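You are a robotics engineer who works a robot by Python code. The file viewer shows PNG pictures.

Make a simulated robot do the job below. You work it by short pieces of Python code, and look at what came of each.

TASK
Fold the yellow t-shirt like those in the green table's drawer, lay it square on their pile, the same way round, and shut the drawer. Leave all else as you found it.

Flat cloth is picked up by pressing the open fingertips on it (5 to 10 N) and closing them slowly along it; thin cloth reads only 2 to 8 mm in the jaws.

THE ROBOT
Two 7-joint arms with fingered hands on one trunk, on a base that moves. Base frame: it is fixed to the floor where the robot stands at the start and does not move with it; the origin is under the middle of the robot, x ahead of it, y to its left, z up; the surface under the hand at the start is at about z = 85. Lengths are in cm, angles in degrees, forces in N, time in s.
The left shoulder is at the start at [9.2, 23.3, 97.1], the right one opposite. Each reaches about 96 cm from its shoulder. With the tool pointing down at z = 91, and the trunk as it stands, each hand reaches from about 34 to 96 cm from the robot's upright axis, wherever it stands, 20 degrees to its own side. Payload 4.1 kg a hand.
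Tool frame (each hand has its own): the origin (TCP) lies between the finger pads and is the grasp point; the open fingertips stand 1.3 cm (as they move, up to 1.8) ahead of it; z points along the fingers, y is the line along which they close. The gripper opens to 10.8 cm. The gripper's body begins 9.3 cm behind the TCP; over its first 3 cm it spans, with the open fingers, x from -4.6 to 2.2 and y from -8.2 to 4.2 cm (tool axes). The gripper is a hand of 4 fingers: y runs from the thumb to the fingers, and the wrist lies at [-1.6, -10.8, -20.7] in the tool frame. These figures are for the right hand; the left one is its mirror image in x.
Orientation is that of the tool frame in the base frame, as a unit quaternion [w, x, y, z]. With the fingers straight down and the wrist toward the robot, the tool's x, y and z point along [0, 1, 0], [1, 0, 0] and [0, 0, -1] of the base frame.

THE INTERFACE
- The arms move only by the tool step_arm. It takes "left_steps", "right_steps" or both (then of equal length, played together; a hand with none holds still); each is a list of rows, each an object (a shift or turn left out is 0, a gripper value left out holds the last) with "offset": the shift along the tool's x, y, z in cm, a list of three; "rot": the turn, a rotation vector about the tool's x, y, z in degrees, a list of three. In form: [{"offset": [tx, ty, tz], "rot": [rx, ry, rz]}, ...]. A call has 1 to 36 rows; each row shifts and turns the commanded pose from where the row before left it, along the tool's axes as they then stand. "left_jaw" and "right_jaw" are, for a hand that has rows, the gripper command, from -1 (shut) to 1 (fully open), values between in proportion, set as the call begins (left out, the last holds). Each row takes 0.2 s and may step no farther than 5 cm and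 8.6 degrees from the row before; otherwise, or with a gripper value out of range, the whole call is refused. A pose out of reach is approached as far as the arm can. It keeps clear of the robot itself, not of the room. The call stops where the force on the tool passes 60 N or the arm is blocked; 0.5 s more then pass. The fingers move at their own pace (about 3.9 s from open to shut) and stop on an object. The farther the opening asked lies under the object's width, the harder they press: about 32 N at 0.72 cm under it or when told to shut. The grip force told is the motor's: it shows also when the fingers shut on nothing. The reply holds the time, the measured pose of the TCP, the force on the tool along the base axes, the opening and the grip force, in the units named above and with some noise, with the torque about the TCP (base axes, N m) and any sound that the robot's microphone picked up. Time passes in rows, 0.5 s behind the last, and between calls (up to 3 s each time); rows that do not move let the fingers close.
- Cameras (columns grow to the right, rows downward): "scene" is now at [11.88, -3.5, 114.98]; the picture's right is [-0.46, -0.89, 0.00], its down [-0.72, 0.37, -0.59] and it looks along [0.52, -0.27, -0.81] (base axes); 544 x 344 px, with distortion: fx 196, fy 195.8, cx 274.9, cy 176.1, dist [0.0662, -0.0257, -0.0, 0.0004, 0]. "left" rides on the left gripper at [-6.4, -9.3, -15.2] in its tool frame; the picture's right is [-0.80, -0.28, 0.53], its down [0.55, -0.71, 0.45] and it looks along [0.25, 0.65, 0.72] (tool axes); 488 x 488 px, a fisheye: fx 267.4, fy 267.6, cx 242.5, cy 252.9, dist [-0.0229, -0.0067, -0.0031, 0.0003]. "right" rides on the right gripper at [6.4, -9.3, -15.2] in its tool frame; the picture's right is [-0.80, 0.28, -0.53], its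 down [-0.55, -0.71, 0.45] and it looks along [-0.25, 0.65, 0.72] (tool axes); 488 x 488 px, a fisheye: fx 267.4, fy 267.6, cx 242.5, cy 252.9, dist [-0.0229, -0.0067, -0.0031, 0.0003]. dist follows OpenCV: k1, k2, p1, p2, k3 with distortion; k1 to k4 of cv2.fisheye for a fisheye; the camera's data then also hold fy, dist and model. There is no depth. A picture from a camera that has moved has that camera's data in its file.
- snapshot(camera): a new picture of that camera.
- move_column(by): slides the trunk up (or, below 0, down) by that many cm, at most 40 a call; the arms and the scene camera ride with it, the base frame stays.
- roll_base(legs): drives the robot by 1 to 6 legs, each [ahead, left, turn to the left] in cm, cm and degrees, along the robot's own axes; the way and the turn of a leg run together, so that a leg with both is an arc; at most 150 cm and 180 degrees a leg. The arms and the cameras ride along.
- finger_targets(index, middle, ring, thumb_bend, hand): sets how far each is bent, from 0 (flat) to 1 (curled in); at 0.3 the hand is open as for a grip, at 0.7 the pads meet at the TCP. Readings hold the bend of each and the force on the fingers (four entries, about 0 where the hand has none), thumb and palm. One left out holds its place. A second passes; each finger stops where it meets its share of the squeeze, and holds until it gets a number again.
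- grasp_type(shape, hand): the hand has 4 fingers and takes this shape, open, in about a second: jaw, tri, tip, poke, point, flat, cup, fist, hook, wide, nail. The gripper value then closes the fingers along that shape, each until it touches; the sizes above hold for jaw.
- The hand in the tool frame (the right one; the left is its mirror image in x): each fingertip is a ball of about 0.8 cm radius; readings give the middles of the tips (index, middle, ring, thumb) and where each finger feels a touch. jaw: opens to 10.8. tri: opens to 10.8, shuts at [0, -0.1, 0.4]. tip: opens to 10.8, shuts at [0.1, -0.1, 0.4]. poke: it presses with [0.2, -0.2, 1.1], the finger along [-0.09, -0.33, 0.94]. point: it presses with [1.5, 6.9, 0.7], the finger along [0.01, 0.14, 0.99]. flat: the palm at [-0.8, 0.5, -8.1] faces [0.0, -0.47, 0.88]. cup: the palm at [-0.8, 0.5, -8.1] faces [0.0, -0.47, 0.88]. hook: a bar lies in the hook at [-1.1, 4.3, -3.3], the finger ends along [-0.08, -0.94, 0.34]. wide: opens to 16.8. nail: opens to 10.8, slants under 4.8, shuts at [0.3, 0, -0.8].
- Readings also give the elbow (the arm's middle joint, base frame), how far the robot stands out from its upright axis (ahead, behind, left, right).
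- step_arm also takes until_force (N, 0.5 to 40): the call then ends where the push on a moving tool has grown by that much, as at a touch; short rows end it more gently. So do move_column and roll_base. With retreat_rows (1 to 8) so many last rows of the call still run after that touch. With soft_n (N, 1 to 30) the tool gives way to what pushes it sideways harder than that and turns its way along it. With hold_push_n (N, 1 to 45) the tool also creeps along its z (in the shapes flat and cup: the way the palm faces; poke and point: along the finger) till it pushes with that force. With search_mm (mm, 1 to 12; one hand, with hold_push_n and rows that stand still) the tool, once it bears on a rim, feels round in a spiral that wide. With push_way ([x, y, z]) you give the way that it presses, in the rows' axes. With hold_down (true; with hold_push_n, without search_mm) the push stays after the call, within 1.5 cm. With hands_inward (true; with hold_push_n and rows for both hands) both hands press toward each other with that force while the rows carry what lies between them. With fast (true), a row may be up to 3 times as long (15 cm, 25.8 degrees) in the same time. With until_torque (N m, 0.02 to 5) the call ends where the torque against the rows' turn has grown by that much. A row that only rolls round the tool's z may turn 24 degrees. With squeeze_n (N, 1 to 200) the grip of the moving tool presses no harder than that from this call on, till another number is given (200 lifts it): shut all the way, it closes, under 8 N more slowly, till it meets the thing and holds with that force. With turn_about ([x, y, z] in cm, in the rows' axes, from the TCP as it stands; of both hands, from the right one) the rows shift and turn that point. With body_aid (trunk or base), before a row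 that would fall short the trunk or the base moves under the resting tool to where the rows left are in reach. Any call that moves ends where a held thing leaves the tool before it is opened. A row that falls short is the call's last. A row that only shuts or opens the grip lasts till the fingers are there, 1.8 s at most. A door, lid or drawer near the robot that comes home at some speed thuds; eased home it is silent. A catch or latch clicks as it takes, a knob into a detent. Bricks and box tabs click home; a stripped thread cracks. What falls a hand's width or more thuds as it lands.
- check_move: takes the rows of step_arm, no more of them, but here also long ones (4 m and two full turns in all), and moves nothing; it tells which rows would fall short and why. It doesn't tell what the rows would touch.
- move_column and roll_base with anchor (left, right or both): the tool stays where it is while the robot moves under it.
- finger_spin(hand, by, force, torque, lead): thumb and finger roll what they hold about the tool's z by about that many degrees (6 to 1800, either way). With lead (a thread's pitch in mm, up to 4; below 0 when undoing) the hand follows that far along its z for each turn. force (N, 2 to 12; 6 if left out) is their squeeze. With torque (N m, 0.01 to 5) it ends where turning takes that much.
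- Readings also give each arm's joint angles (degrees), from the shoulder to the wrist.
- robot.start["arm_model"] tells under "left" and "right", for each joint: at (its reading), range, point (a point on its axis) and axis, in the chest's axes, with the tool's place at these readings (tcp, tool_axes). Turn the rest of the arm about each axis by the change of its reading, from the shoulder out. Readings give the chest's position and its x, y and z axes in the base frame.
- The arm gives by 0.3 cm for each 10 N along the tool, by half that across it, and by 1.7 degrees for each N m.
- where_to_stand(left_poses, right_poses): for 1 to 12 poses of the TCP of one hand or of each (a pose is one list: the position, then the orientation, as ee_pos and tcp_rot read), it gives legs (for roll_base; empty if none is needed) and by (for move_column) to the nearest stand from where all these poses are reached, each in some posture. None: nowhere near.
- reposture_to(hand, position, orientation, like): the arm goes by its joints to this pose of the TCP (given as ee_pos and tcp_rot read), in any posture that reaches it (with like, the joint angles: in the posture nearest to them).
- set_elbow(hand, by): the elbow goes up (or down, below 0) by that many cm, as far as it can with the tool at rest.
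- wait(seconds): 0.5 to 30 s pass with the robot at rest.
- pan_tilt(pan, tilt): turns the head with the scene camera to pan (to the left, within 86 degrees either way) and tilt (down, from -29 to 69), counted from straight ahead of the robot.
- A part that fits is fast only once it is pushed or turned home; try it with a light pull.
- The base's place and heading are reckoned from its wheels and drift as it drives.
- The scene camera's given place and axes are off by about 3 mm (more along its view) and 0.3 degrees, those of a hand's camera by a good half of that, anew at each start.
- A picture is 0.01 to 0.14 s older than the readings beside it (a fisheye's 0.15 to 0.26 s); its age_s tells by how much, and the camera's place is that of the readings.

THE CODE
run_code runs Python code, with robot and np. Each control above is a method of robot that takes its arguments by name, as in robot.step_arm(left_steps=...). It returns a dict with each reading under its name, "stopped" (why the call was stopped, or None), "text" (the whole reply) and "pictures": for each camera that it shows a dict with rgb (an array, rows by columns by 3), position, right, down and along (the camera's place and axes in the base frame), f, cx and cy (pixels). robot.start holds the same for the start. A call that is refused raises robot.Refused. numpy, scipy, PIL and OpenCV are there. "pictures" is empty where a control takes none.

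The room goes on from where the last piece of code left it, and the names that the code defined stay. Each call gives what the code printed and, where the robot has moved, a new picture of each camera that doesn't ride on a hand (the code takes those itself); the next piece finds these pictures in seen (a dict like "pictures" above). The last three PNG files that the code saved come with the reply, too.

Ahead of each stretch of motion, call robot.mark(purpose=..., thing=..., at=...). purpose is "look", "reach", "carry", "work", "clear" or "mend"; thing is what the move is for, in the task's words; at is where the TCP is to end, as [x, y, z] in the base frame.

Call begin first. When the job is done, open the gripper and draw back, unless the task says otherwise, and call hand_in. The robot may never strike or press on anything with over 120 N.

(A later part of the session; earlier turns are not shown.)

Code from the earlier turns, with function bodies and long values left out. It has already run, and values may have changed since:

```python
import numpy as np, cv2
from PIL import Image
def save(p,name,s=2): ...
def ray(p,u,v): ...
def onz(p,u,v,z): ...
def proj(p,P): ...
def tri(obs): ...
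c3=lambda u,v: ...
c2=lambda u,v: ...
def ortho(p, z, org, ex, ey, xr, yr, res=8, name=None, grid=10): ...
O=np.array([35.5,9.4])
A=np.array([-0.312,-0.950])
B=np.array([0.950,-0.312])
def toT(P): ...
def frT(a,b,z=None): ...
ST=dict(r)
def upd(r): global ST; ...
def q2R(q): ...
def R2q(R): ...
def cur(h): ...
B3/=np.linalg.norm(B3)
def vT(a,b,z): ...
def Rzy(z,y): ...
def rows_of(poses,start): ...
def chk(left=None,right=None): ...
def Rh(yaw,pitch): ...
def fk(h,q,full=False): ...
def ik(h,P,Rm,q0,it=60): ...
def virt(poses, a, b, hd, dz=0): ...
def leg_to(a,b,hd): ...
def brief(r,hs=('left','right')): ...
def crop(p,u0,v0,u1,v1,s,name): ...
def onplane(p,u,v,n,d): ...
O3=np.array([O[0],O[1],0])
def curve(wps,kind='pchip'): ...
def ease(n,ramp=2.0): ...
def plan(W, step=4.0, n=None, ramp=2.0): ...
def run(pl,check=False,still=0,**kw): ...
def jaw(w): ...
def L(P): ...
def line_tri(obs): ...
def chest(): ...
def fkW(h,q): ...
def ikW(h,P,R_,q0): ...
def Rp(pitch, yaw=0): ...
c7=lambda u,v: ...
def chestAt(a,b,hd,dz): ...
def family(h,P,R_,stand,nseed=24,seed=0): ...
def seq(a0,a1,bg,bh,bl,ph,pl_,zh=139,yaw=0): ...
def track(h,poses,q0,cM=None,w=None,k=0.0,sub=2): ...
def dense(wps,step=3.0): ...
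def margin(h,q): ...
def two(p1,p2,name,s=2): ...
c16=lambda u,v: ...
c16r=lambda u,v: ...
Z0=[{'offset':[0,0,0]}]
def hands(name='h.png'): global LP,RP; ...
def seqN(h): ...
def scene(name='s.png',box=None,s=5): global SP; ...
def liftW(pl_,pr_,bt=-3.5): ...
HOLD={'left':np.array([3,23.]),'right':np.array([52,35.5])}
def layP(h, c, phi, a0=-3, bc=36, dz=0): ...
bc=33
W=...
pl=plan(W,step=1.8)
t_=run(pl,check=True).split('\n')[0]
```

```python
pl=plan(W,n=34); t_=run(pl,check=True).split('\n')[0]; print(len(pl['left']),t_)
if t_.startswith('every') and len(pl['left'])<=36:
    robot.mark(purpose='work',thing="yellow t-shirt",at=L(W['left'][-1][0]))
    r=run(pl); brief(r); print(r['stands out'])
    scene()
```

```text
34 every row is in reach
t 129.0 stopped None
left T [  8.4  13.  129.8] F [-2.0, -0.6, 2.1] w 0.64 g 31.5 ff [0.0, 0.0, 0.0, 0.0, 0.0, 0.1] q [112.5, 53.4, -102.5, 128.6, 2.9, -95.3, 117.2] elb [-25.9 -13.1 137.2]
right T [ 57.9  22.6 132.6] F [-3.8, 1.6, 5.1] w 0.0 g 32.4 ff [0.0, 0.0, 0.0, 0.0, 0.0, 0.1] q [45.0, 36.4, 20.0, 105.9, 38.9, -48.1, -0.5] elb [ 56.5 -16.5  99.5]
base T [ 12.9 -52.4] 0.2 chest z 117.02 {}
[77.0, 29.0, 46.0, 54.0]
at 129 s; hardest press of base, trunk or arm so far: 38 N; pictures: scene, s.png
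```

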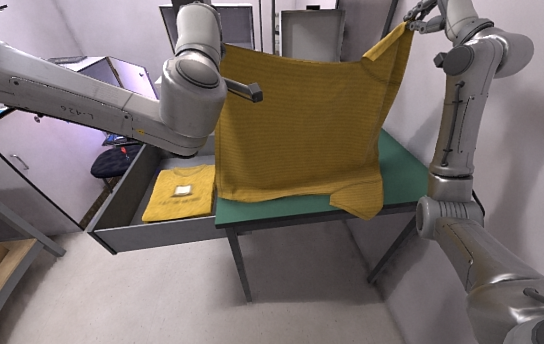

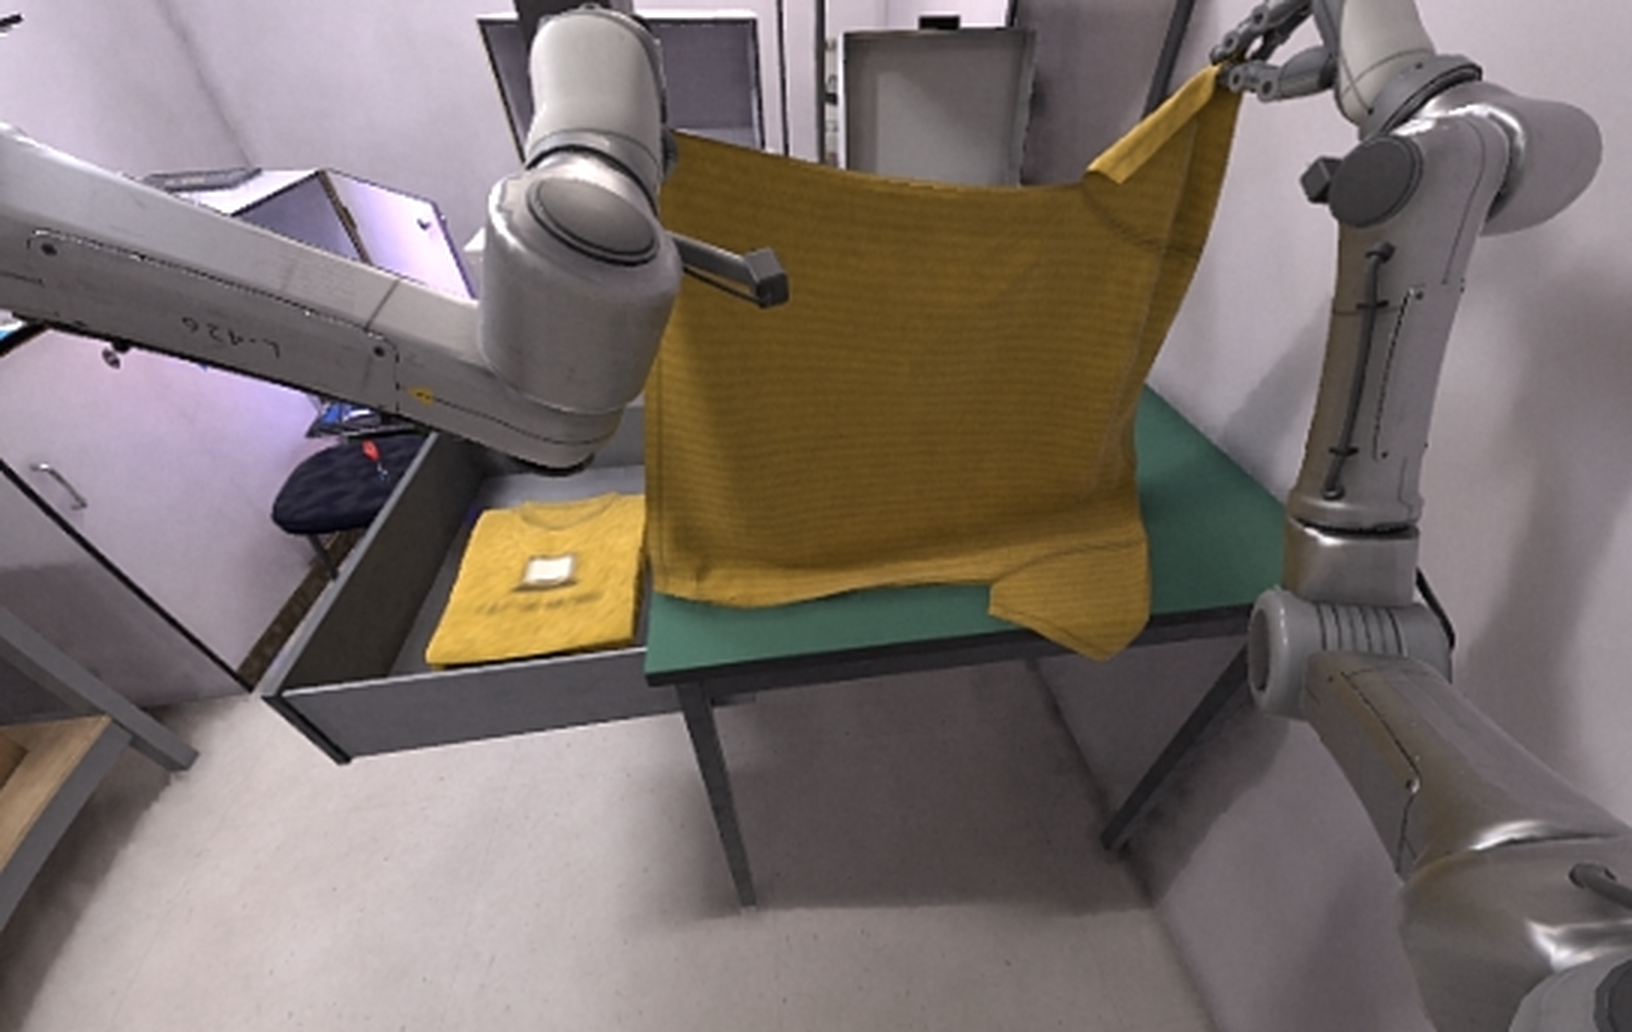

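```python
ortho(SP,85.4,O,A,B,(-8,85),(-10,45),res=11,grid=5,name='o1.png'); crop(SP,320,0,440,230,5,'a.png'); hands()
```

```text
at 129 s; hardest press of base, trunk or arm so far: 38 N; pictures: o1.png, a.png, h.png
```

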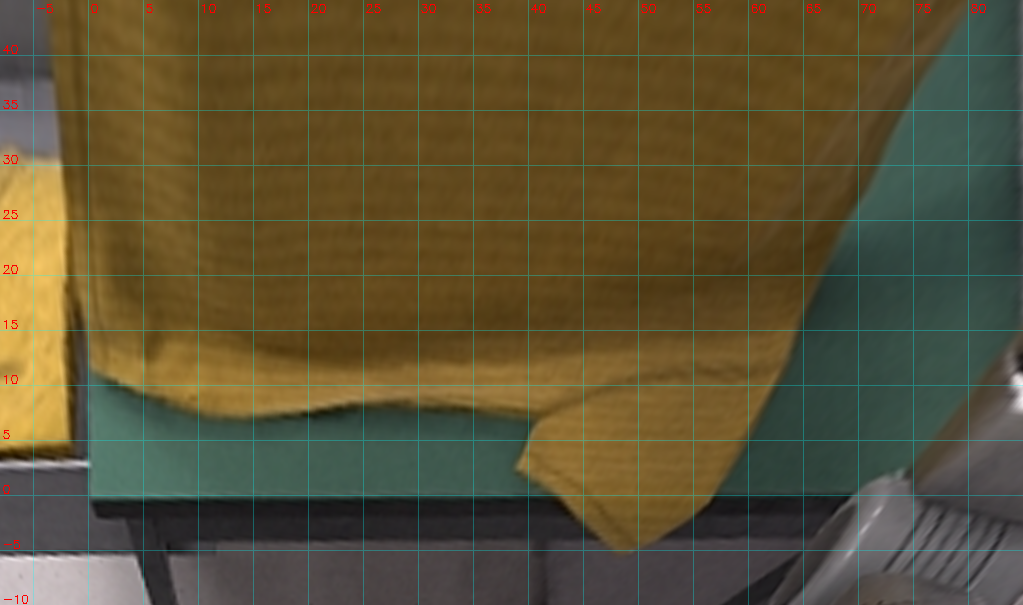

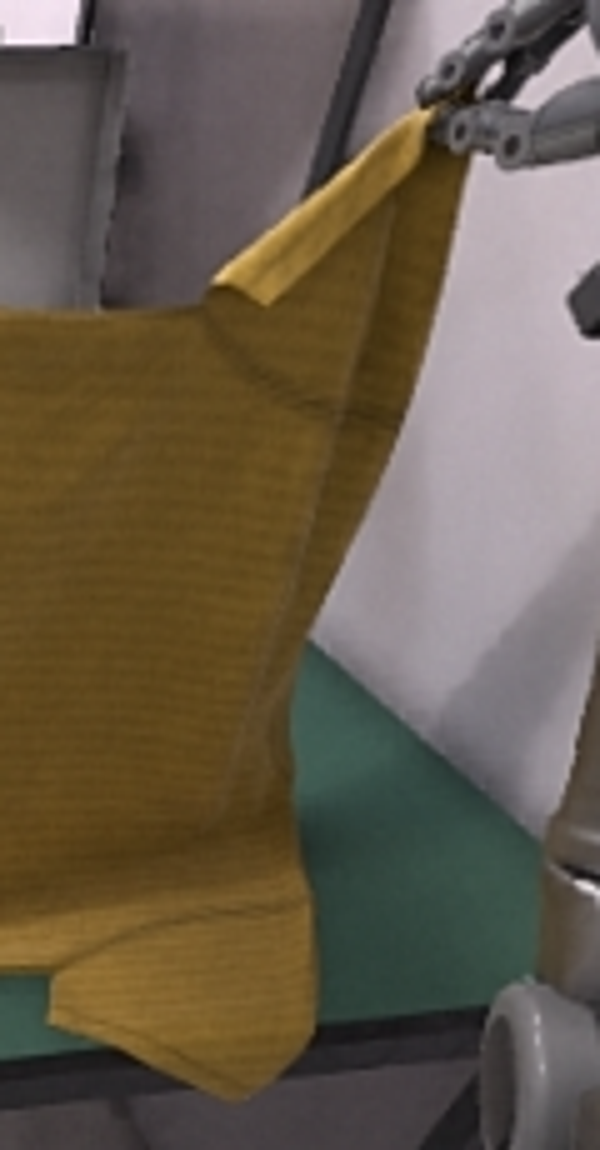

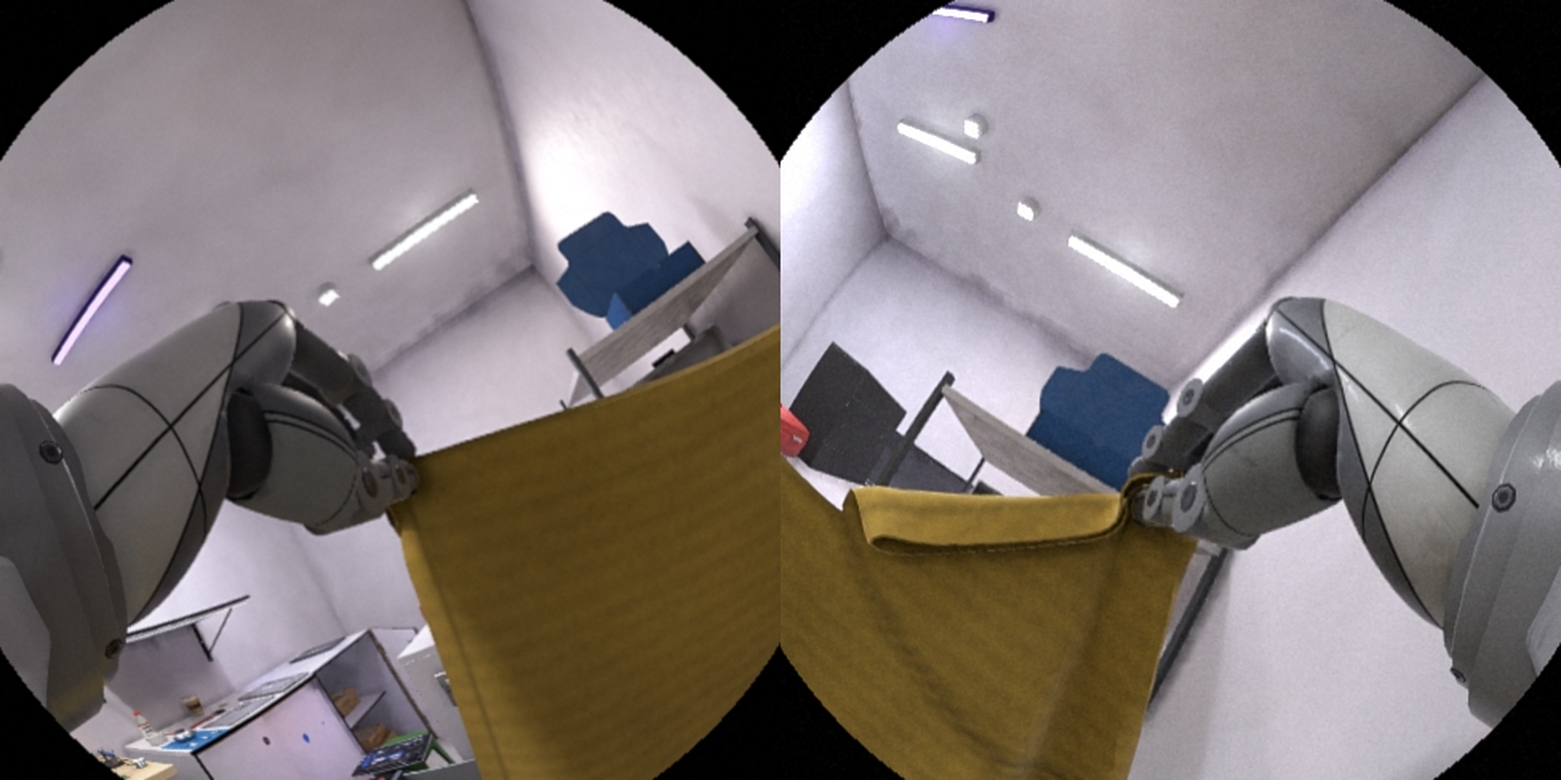

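```python
W={'left':[(layP('left',0,10,a0=-2.5,bc=bc),Rp(62,0)),(layP('left',8,6,a0=-2.2,bc=bc),Rp(60,0)),(layP('left',14,0,a0=-2,bc=bc,dz=0.3),Rp(58,0))],
   'right':[(layP('right',0,10,a0=-2.5,bc=bc),Rp(70,6)),(layP('right',8,6,a0=-2.2,bc=bc),Rp(67,3)),(layP('right',14,0,a0=-2,bc=bc,dz=0.3),Rp(63,0))]}
print([[toT(w[0]).tolist() for w in W[h]] for h in W])
pl=plan(W,step=2.2); t_=run(pl,check=True); print(len(pl['left']),t_)
for h in W:
    o=track(h,pl[h],ST[h+'_joint angles'],k=0.1); print('  ',h,o[-1][0].round(0),toT(o[-1][2][3]),toT(o[-1][2][5]))
```

```text
[[[5.9, 25.1, 117.1], [2.9, 36.0, 105.9], [1.0, 47.0, 95.1]], [[55.6, 33.9, 120.9], [52.7, 41.2, 113.3], [50.0, 47.0, 107.6]]]
24 every row is in reach
left fingertips at the last pose, as now bent (base frame): [[81.2, -7.4, 96.7], [81.2, -5.4, 96.0], [81.6, -3.9, 96.4], [80.2, -6.6, 95.7]]
right fingertips at the last pose, as now bent (base frame): [[65.4, -52.1, 107.7], [64.9, -53.8, 107.7], [63.6, -55.4, 107.5], [64.5, -52.7, 106.6]]
   left [ 71.  14. -77.  13. -66. -27. 157.] [ -9.3  -7.2 105.5] [-0.6 23.7 96.9]
   right [ 59.  20.   8.  47.  29.  -8. -17.] [ 43.4  -9.1 102.3] [ 51.6  23.6 107.3]
at 129 s; hardest press of base, trunk or arm so far: 38 N; pictures: scene
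```

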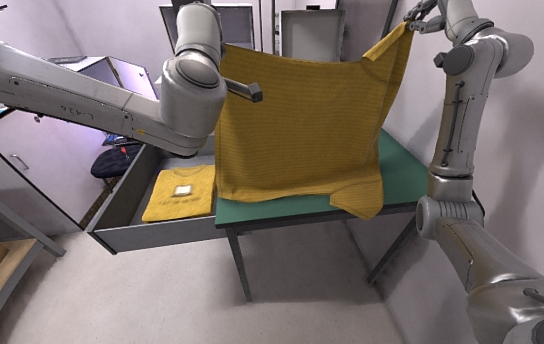

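```python
robot.mark(purpose='work',thing="yellow t-shirt",at=L(W['left'][-1][0]))
r=run(pl); brief(r); print(r['stands out'])
scene(box=(170,70,450,250),s=5); ortho(SP,85.4,O,A,B,(-8,85),(-10,60),res=11,grid=5,name='o1.png'); hands()
```

```text
t 135.7 stopped None
left T [ 0.9 47.5 95.2] F [0.1, -2.0, 2.3] w 0.64 g 32.3 ff [0.0, 0.1, 0.0, 0.0, 0.0, 0.0] q [76.9, 16.8, -118.5, 20.0, -27.7, -34.0, 160.7] elb [-10.7  -6.6 108.1]
right T [ 50.1  46.9 107.5] F [-2.6, 1.2, 4.9] w 0.0 g 31.9 ff [0.0, 0.0, 0.0, 0.0, 0.1, 0.0] q [58.4, 17.9, 11.9, 50.1, 29.6, -10.3, -20.7] elb [ 42.7  -9.5 101.7]
base T [ 12.9 -52.4] 0.2 chest z 117.01 {}
[102.0, 29.0, 32.0, 44.0]
at 136 s; hardest press of base, trunk or arm so far: 38 N; pictures: scene, s.png, o1.png, h.png
```

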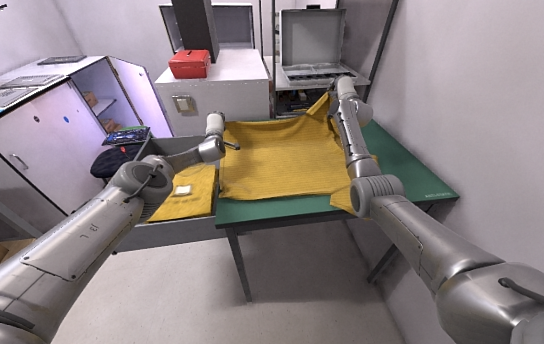

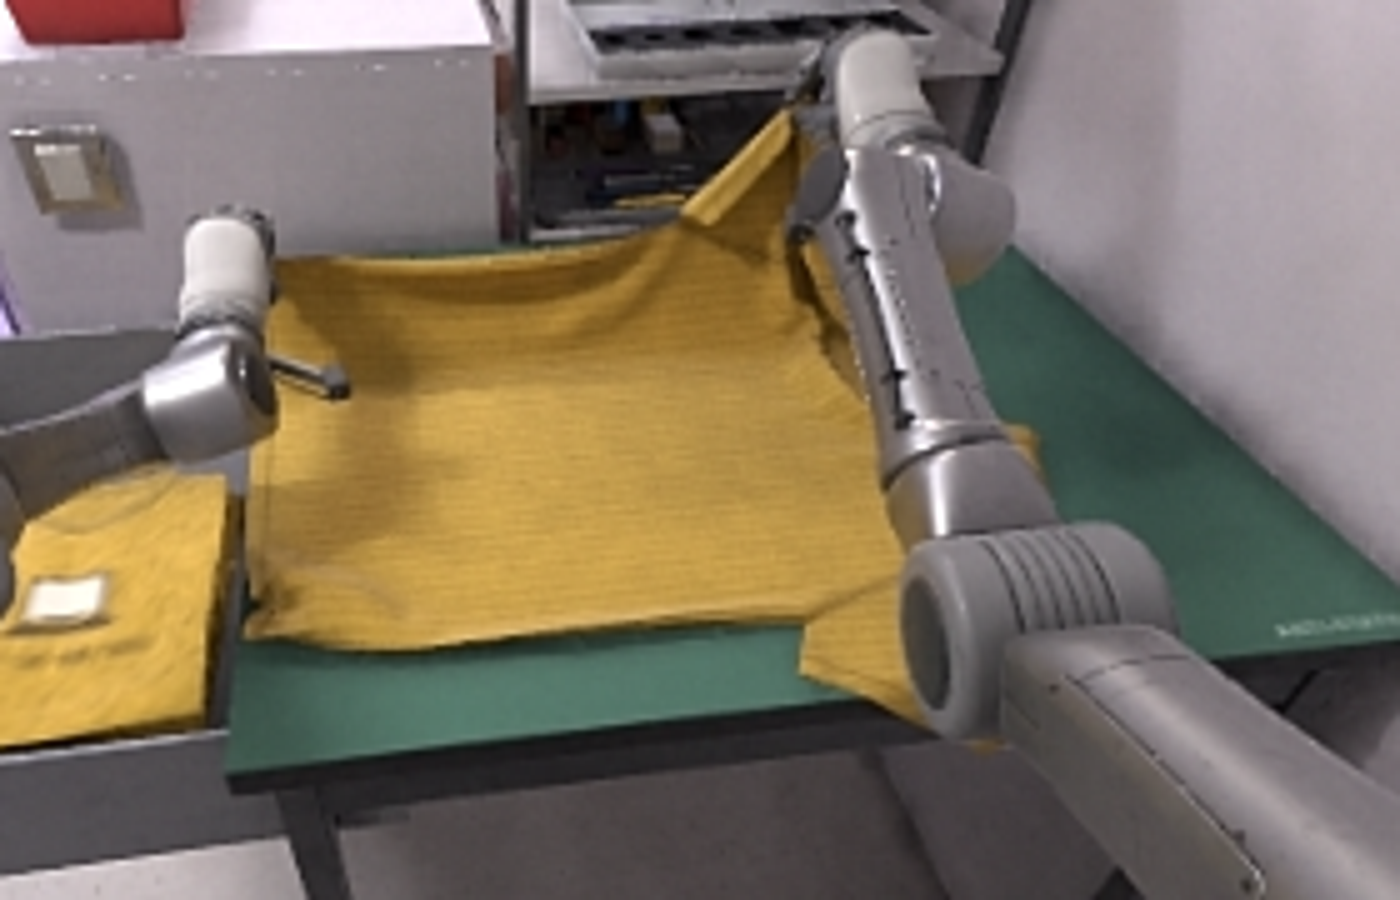

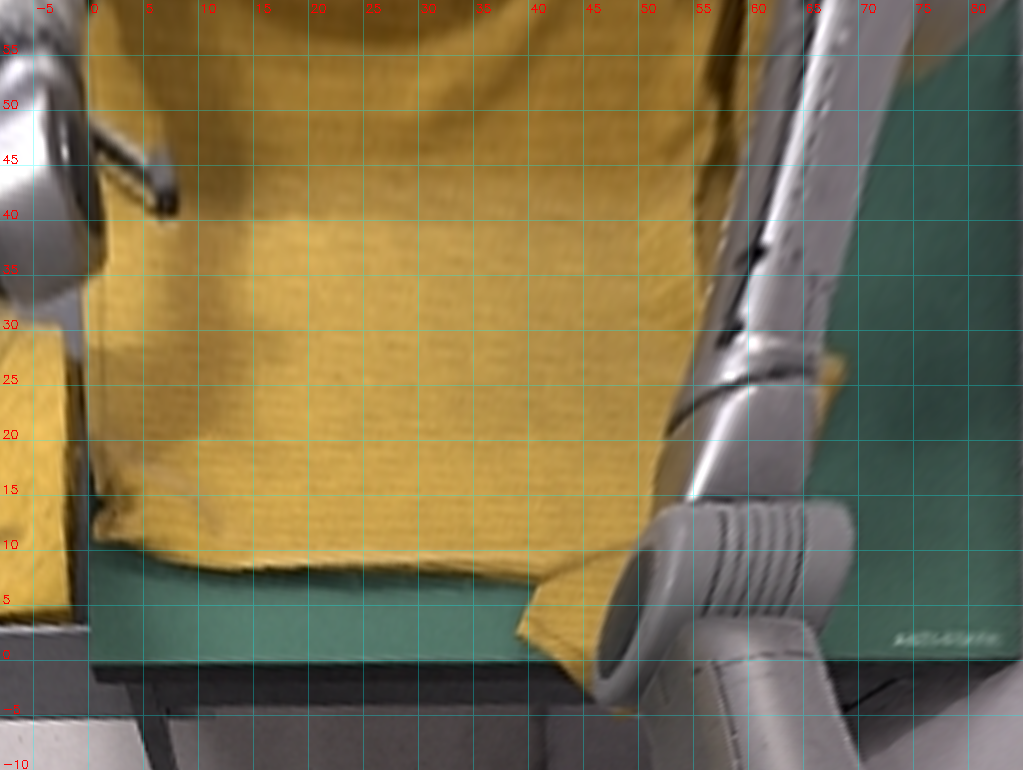

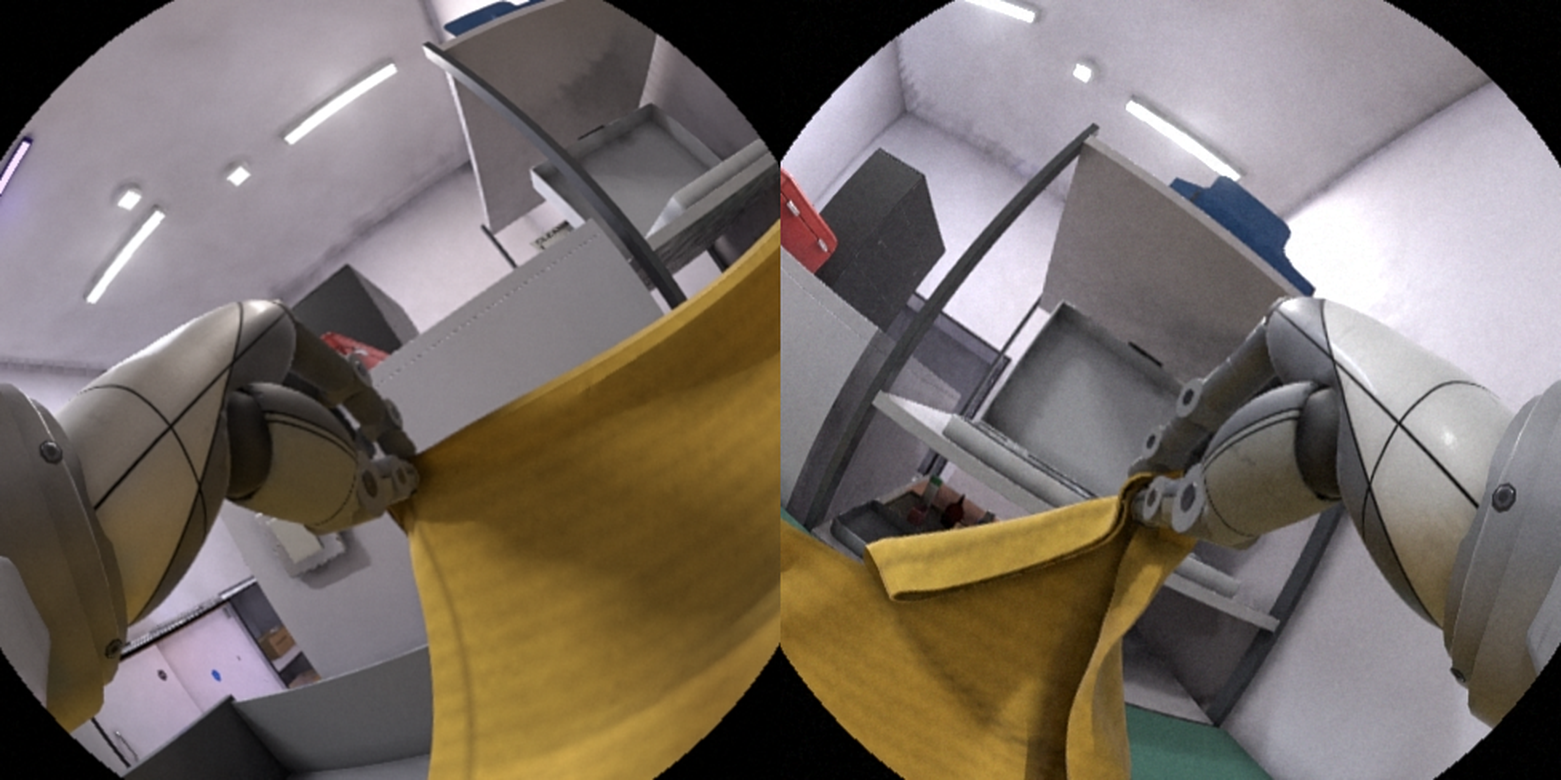

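```python
W={'left':[(frT(1.5,42.5,93.5),Rp(48,0)),(frT(2.0,36.4,88.6),Rp(32,0))],
   'right':[(frT(51.2,36,102),Rp(52,0)),(frT(51.4,23.8,88.8),Rp(32,0))]}
pl=plan(W,step=2.2); t_=run(pl,check=True).split('\n')[0]; print(len(pl['left']),t_)
if t_.startswith('every'):
    robot.mark(purpose='work',thing="yellow t-shirt",at=L(W['left'][-1][0]))
    r=run(pl); brief(r); print(r['stands out'])
    scene(box=(170,70,450,250),s=5); ortho(SP,85.6,O,A,B,(-8,85),(-10,60),res=11,grid=5,name='o1.png'); hands()
```

```text
16 every row is in reach
t 140.3 stopped None
left T [ 1.9 36.2 88.7] F [-0.3, -2.2, 2.4] w 0.61 g 32.2 ff [0.1, 0.1, 0.1, 0.0, 0.0, 0.0] q [83.1, 34.6, -112.8, 70.5, 4.4, -44.0, 124.9] elb [-20.5  -6.4 116. ]
right T [51.5 23.8 88.9] F [-1.4, 0.9, 2.3] w 0.0 g 32.0 ff [0.0, 0.0, 0.0, 0.0, 0.0, 0.0] q [25.0, 14.1, 10.8, 98.8, 13.9, -56.0, -1.7] elb [ 45.2 -25.6  84.9]
base T [ 12.9 -52.4] 0.2 chest z 117.02 {}
[92.0, 29.0, 42.0, 44.0]
at 140 s; hardest press of base, trunk or arm so far: 38 N; pictures: scene, s.png, o1.png, h.png
```

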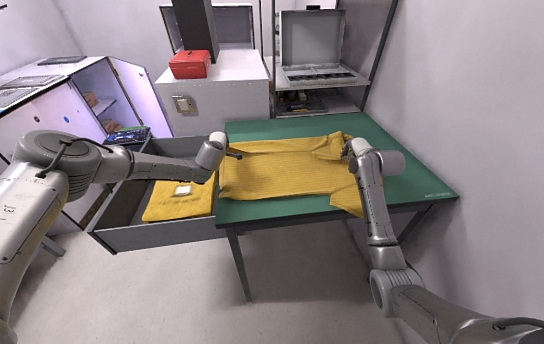

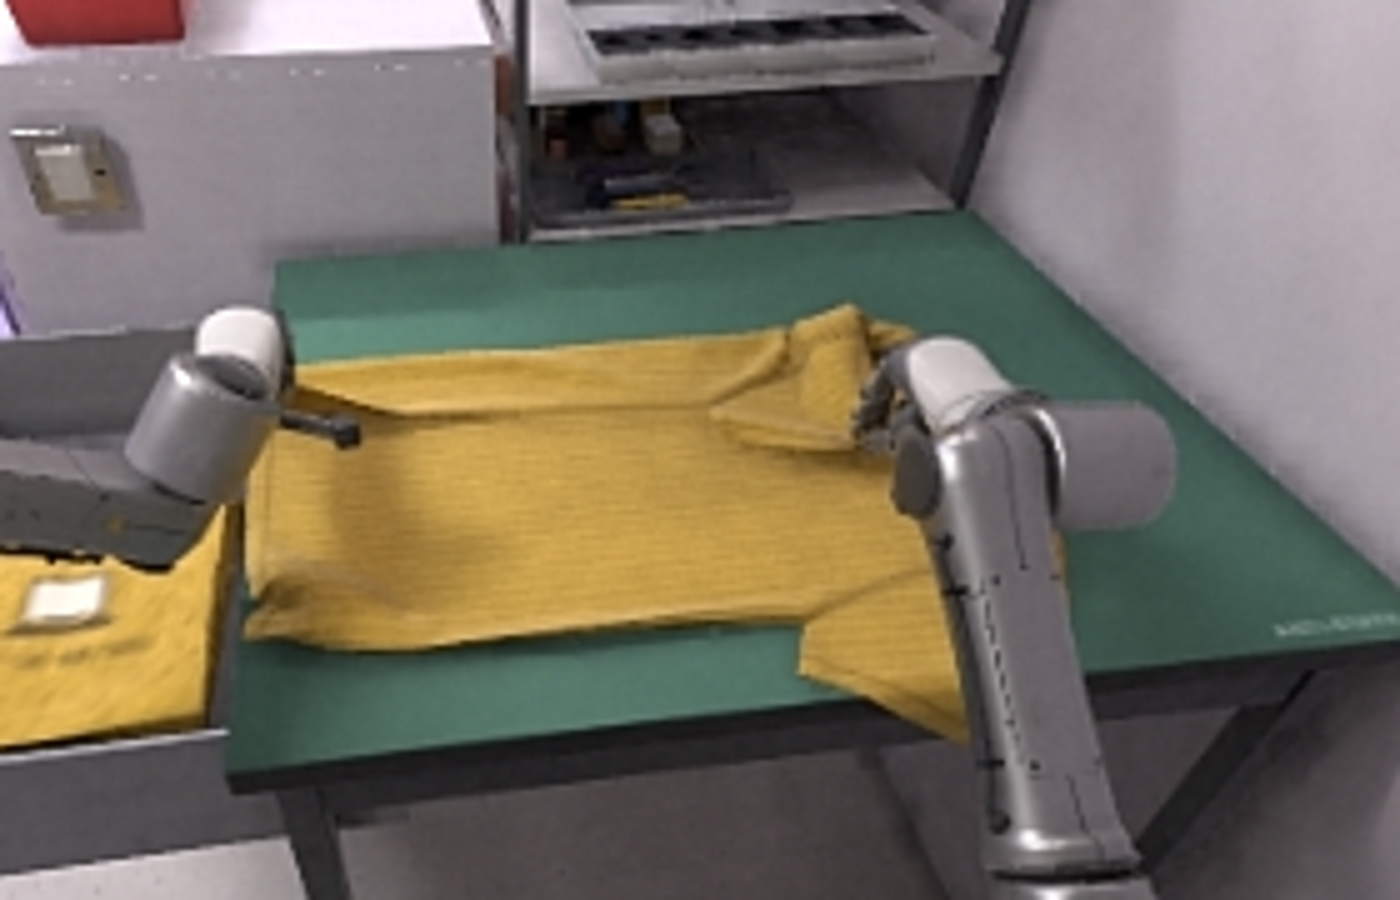

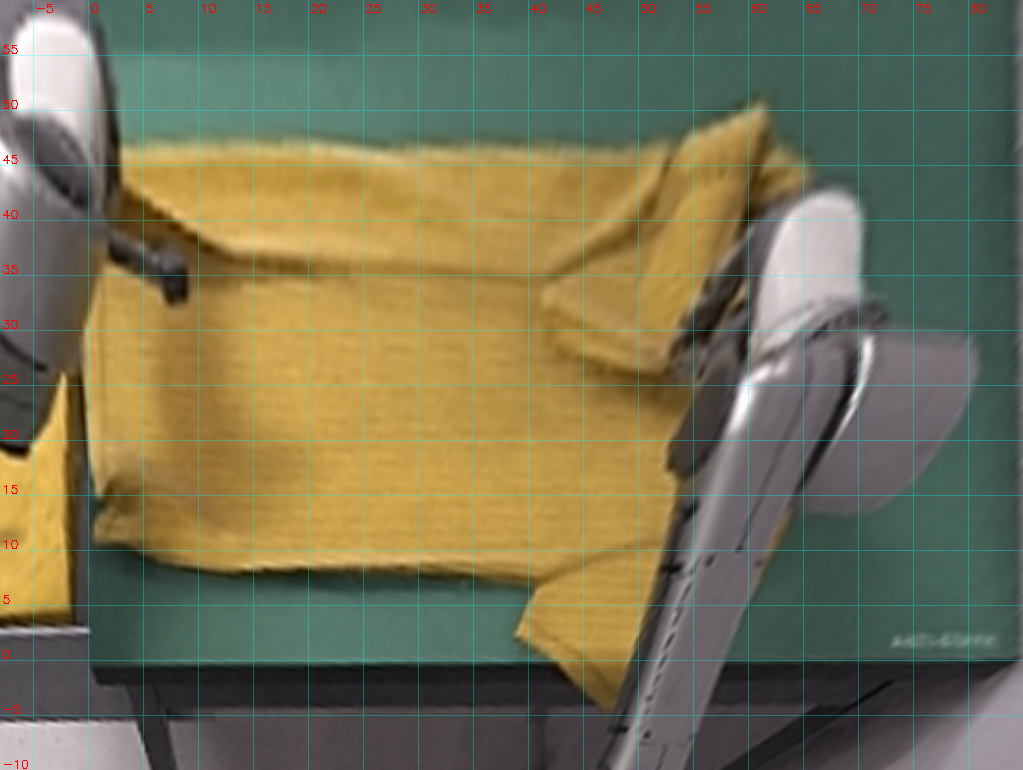

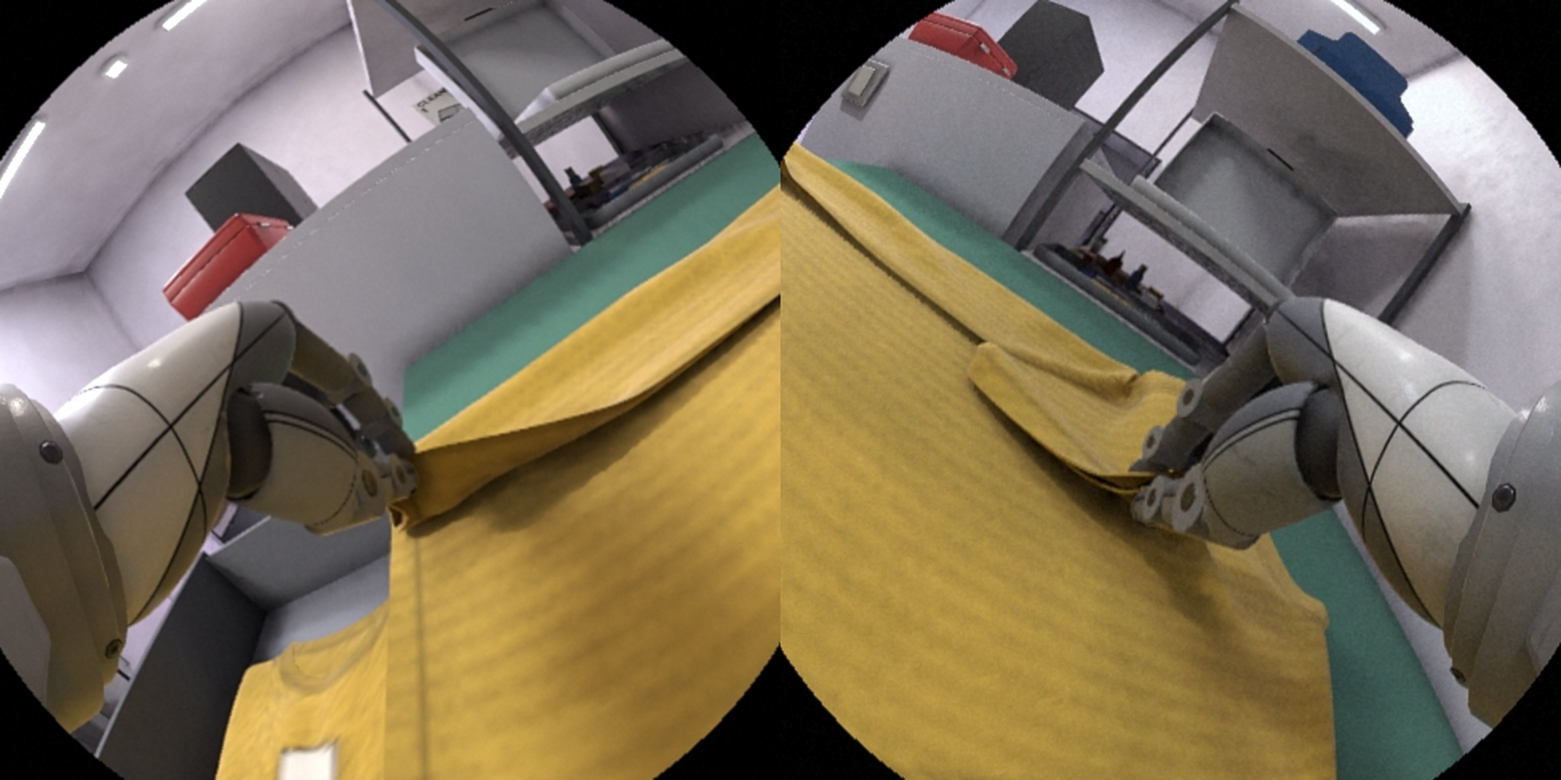

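```python
robot.mark(purpose='clear',thing="yellow t-shirt",at=L(frT(3,22,101)))
r=upd(robot.step_arm(left_steps=Z0,right_steps=Z0,left_jaw=jaw(3.6),right_jaw=jaw(3.6))); brief(r)
W={'left':[(frT(1.5,33.8,91.5),Rp(22,0)),(frT(1.5,28,97),Rp(10,0)),(frT(2,21,101),Rp(0,0))],
   'right':[(frT(51.8,20.8,91.2),Rp(26,0)),(frT(56,20,98),Rp(15,0)),(frT(64,20,104),Rp(5,0))]}
pl=plan(W,step=3); t_=run(pl,check=True).split('\n')[0]; print(len(pl['left']),t_)
if t_.startswith('every'):
    r=run(pl,left_jaw=jaw(5),right_jaw=jaw(5)); brief(r); print(r['stands out'])
    scene(box=(170,70,450,250),s=5); ortho(SP,85.6,O,A,B,(-8,85),(-10,60),res=11,grid=5,name='o1.png'); hands()
```

```text
t 141.3 stopped None
left T [ 1.9 36.2 88.7] F [-0.2, -2.2, 2.4] w 3.74 g 0.1 ff [0.1, 0.0, 0.1, 0.0, 0.0, 0.0] q [83.1, 34.6, -112.8, 70.5, 4.4, -43.9, 124.9] elb [-20.5  -6.4 116. ]
right T [51.5 23.8 88.9] F [-1.6, 0.7, 2.4] w 3.68 g 0.1 ff [0.0, 0.0, 0.0, 0.0, 0.0, 0.2] q [25.0, 14.1, 10.8, 98.7, 14.0, -55.9, -1.7] elb [ 45.2 -25.6  85. ]
base T [ 12.9 -52.4] 0.2 chest z 117.02 {}
11 every row is in reach
t 144.6 stopped None
left T [  1.9  21.  101.1] F [1.2, -0.7, 1.0] w 4.93 g 0.1 ff [0.0, 0.0, 0.1, 0.0, 0.0, 0.0] q [114.3, 47.1, -121.4, 103.9, 67.1, -43.5, 94.1] elb [-22.4 -11.5 137.1]
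right T [ 63.9  20.  104. ] F [-0.3, 1.0, 0.2] w 4.86 g 0.1 ff [0.1, 0.0, 0.0, 0.0, 0.0, 0.1] q [46.2, 37.0, 14.9, 87.9, 30.6, -98.3, -1.6] elb [ 56.4 -16.  100.2]
base T [ 12.9 -52.4] 0.2 chest z 116.98 {}
[81.0, 29.0, 43.0, 56.0]
at 145 s; hardest press of base, trunk or arm so far: 38 N; pictures: scene, s.png, o1.png, h.png
```

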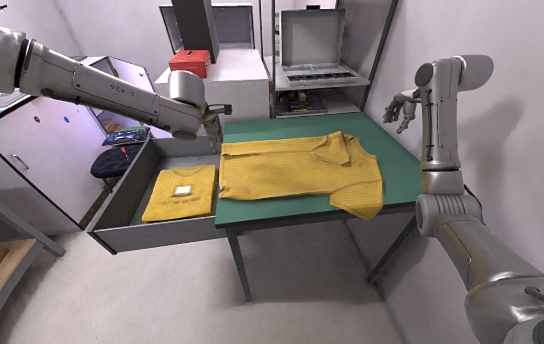

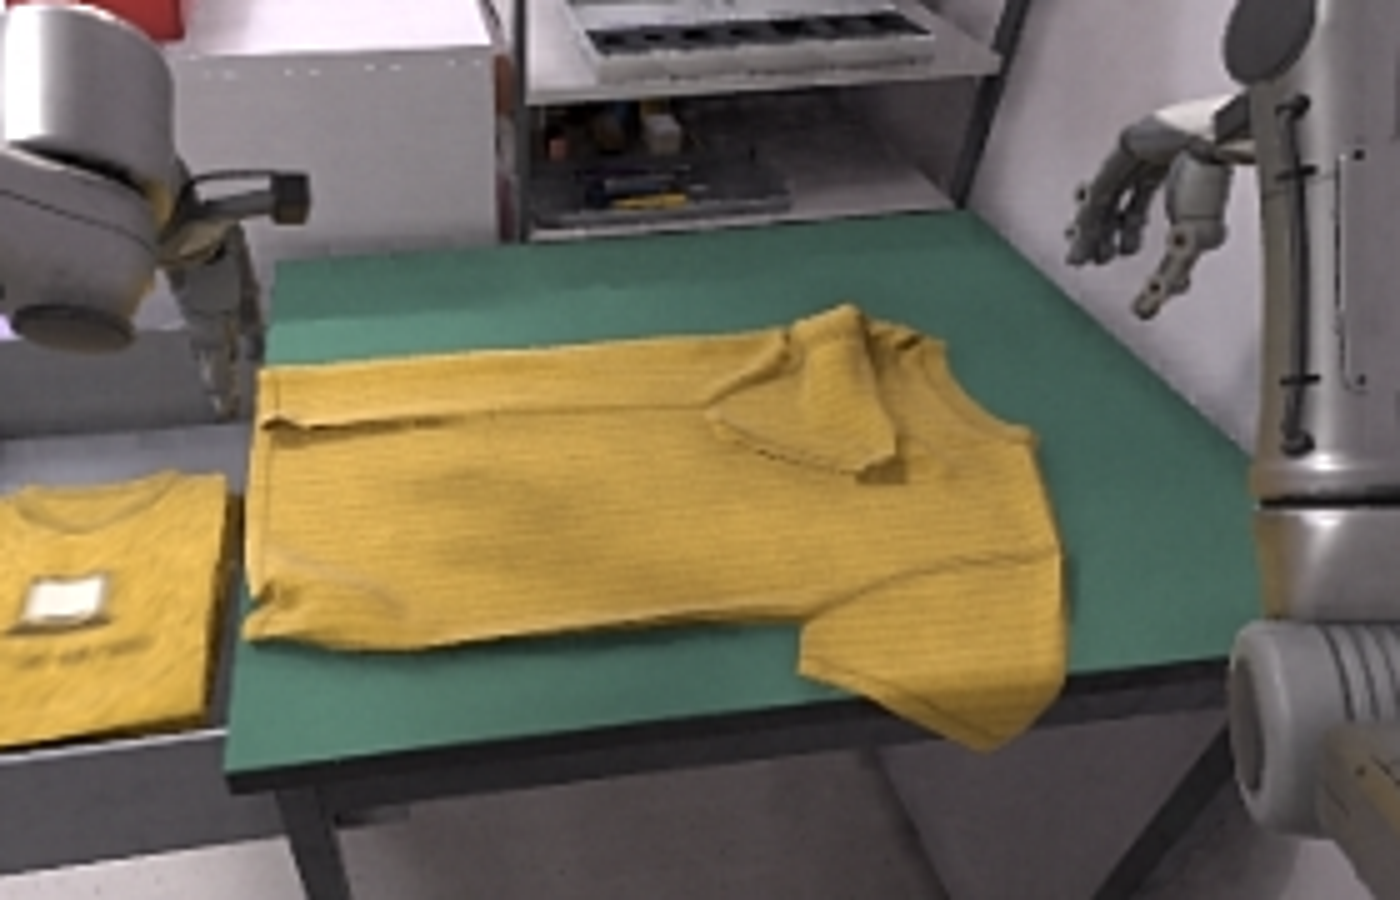

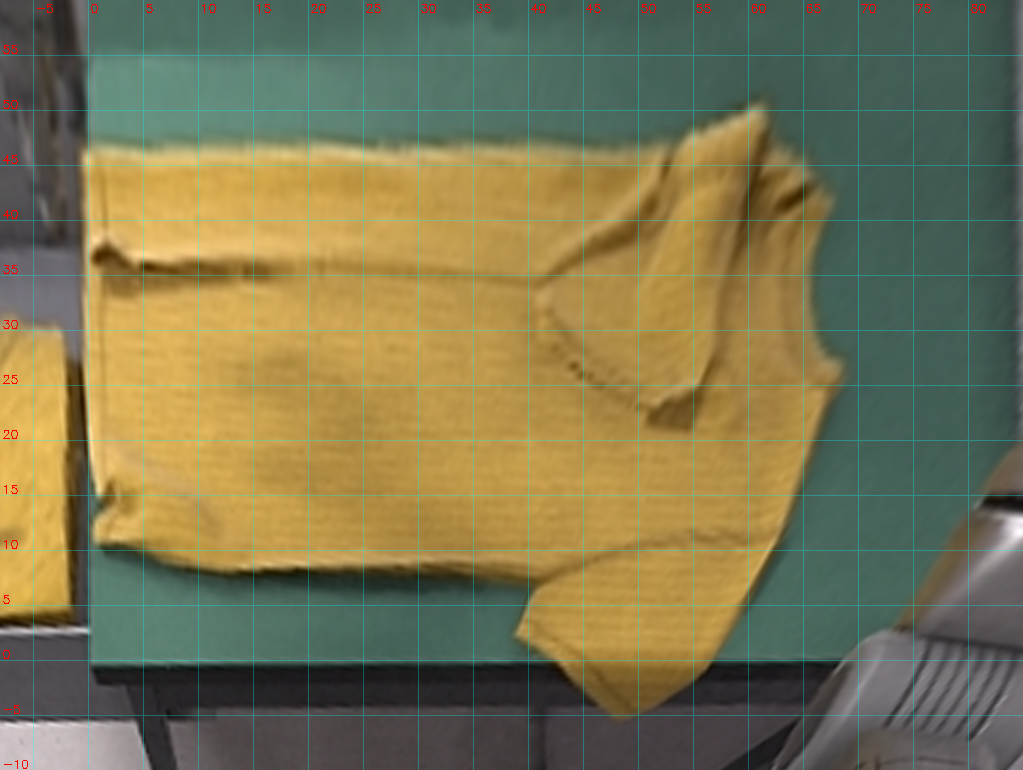

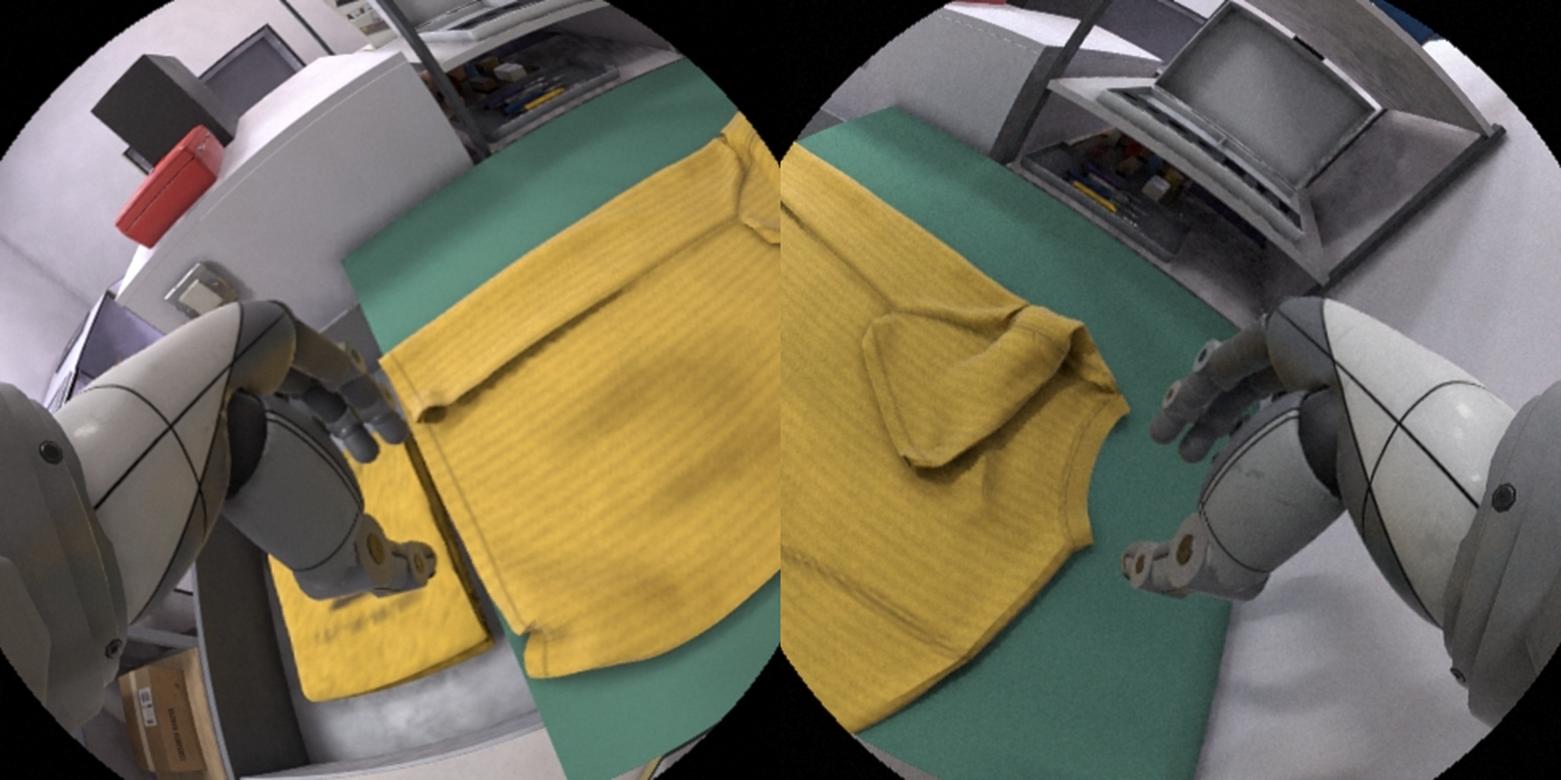

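```python
i1=ortho(LP,85.6,O,A,B,(-6,30),(2,52),res=15,grid=5); i2=ortho(RP,85.8,O,A,B,(36,76),(2,52),res=15,grid=5)
Image.fromarray(np.hstack([i1,i2])).save('o1.png')
def seq2(h):
    if h=='left':
        return [(frT(3.5,13,96),Rp(0)),(frT(3.5,11,86.4),Rp(0)),(frT(3,13,93),Rp(0)),(frT(3,19,96),Rp(-5)),(frT(3,28.5,88),Rp(-12))]
    return [(frT(57,8,98),Rp(20,0)),(frT(52,-7,91),Rp(50,0)),(frT(49,-8,85),Rp(70,0)),(frT(49,-1.5,84.8),Rp(70,0)),(frT(50,6,100),Rp(55,0)),(frT(51,19,107),Rp(30)),(frT(51,32,102),Rp(8)),(frT(51,40.5,90),Rp(-5))]
for stand in [(13,-42,0,10),(13,-44,0,10),(13,-42,0,16),(13,-45,0,0)]:
    print(stand,[[x[:170] for x in chk(**{h:virt(seq2(h),*stand)})['text'].split('\n') if 'fingertips' not in x] for h in ('left','right')])
    s2=(stand[0],stand[1],stand[2],stand[3]+22)
    for h in ('left','right'):
        P,R_=cur(h); sq=[(P+vT(0,stand[1]+52.4,stand[3]),R_)]+seq2(h); o=track(h,dense(sq,4),ST[h+'_joint angles'],chestAt(*s2),k=0.1)
        print('   ',h,'err',round(max(y[1] for y in o),1),'q4 max',max(int(y[0][3]) for y in o),'margin',min(margin(h,y[0]) for y in o),'elb a max',max(toT(y[2][3])[0] for y in o),'elb b min',min(toT(y[2][3])[1] for y in o),'elb over table z min',min([toT(y[2][3])[2] for y in o if toT(y[2][3])[1]>-9]+[999]))
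```

```text
(13, -42, 0, 10) [['every row is in reach'], ['every row is in reach']]
    left err 0.0 q4 max 131 margin (12, 4) elb a max -23.0 elb b min -0.6 elb over table z min 121.5
    right err 0.2 q4 max 143 margin (1, 4) elb a max 57.3 elb b min -62.9 elb over table z min 101.4
(13, -44, 0, 10) [['every row is in reach'], ['every row is in reach']]
    left err 0.0 q4 max 127 margin (16, 4) elb a max -23.0 elb b min -2.5 elb over table z min 121.5
    right err 0.0 q4 max 140 margin (3, 4) elb a max 57.2 elb b min -63.4 elb over table z min 102.7
(13, -42, 0, 16) [['every row is in reach'], ['every row is in reach']]
    left err 0.0 q4 max 126 margin (17, 4) elb a max -23.0 elb b min -2.0 elb over table z min 121.8
    right err 0.0 q4 max 135 margin (8, 4) elb a max 57.2 elb b min -61.5 elb over table z min 106.9
(13, -45, 0, 0) [['every row is in reach'], ['every row is in reach']]
    left err 0.0 q4 max 132 margin (11, 4) elb a max -23.0 elb b min -4.2 elb over table z min 119.3
    right err 8.6 q4 max 143 margin (1, 4) elb a max 57.5 elb b min -64.8 elb over table z min 98.2
at 145 s; hardest press of base, trunk or arm so far: 38 N; pictures: scene, o1.png
```

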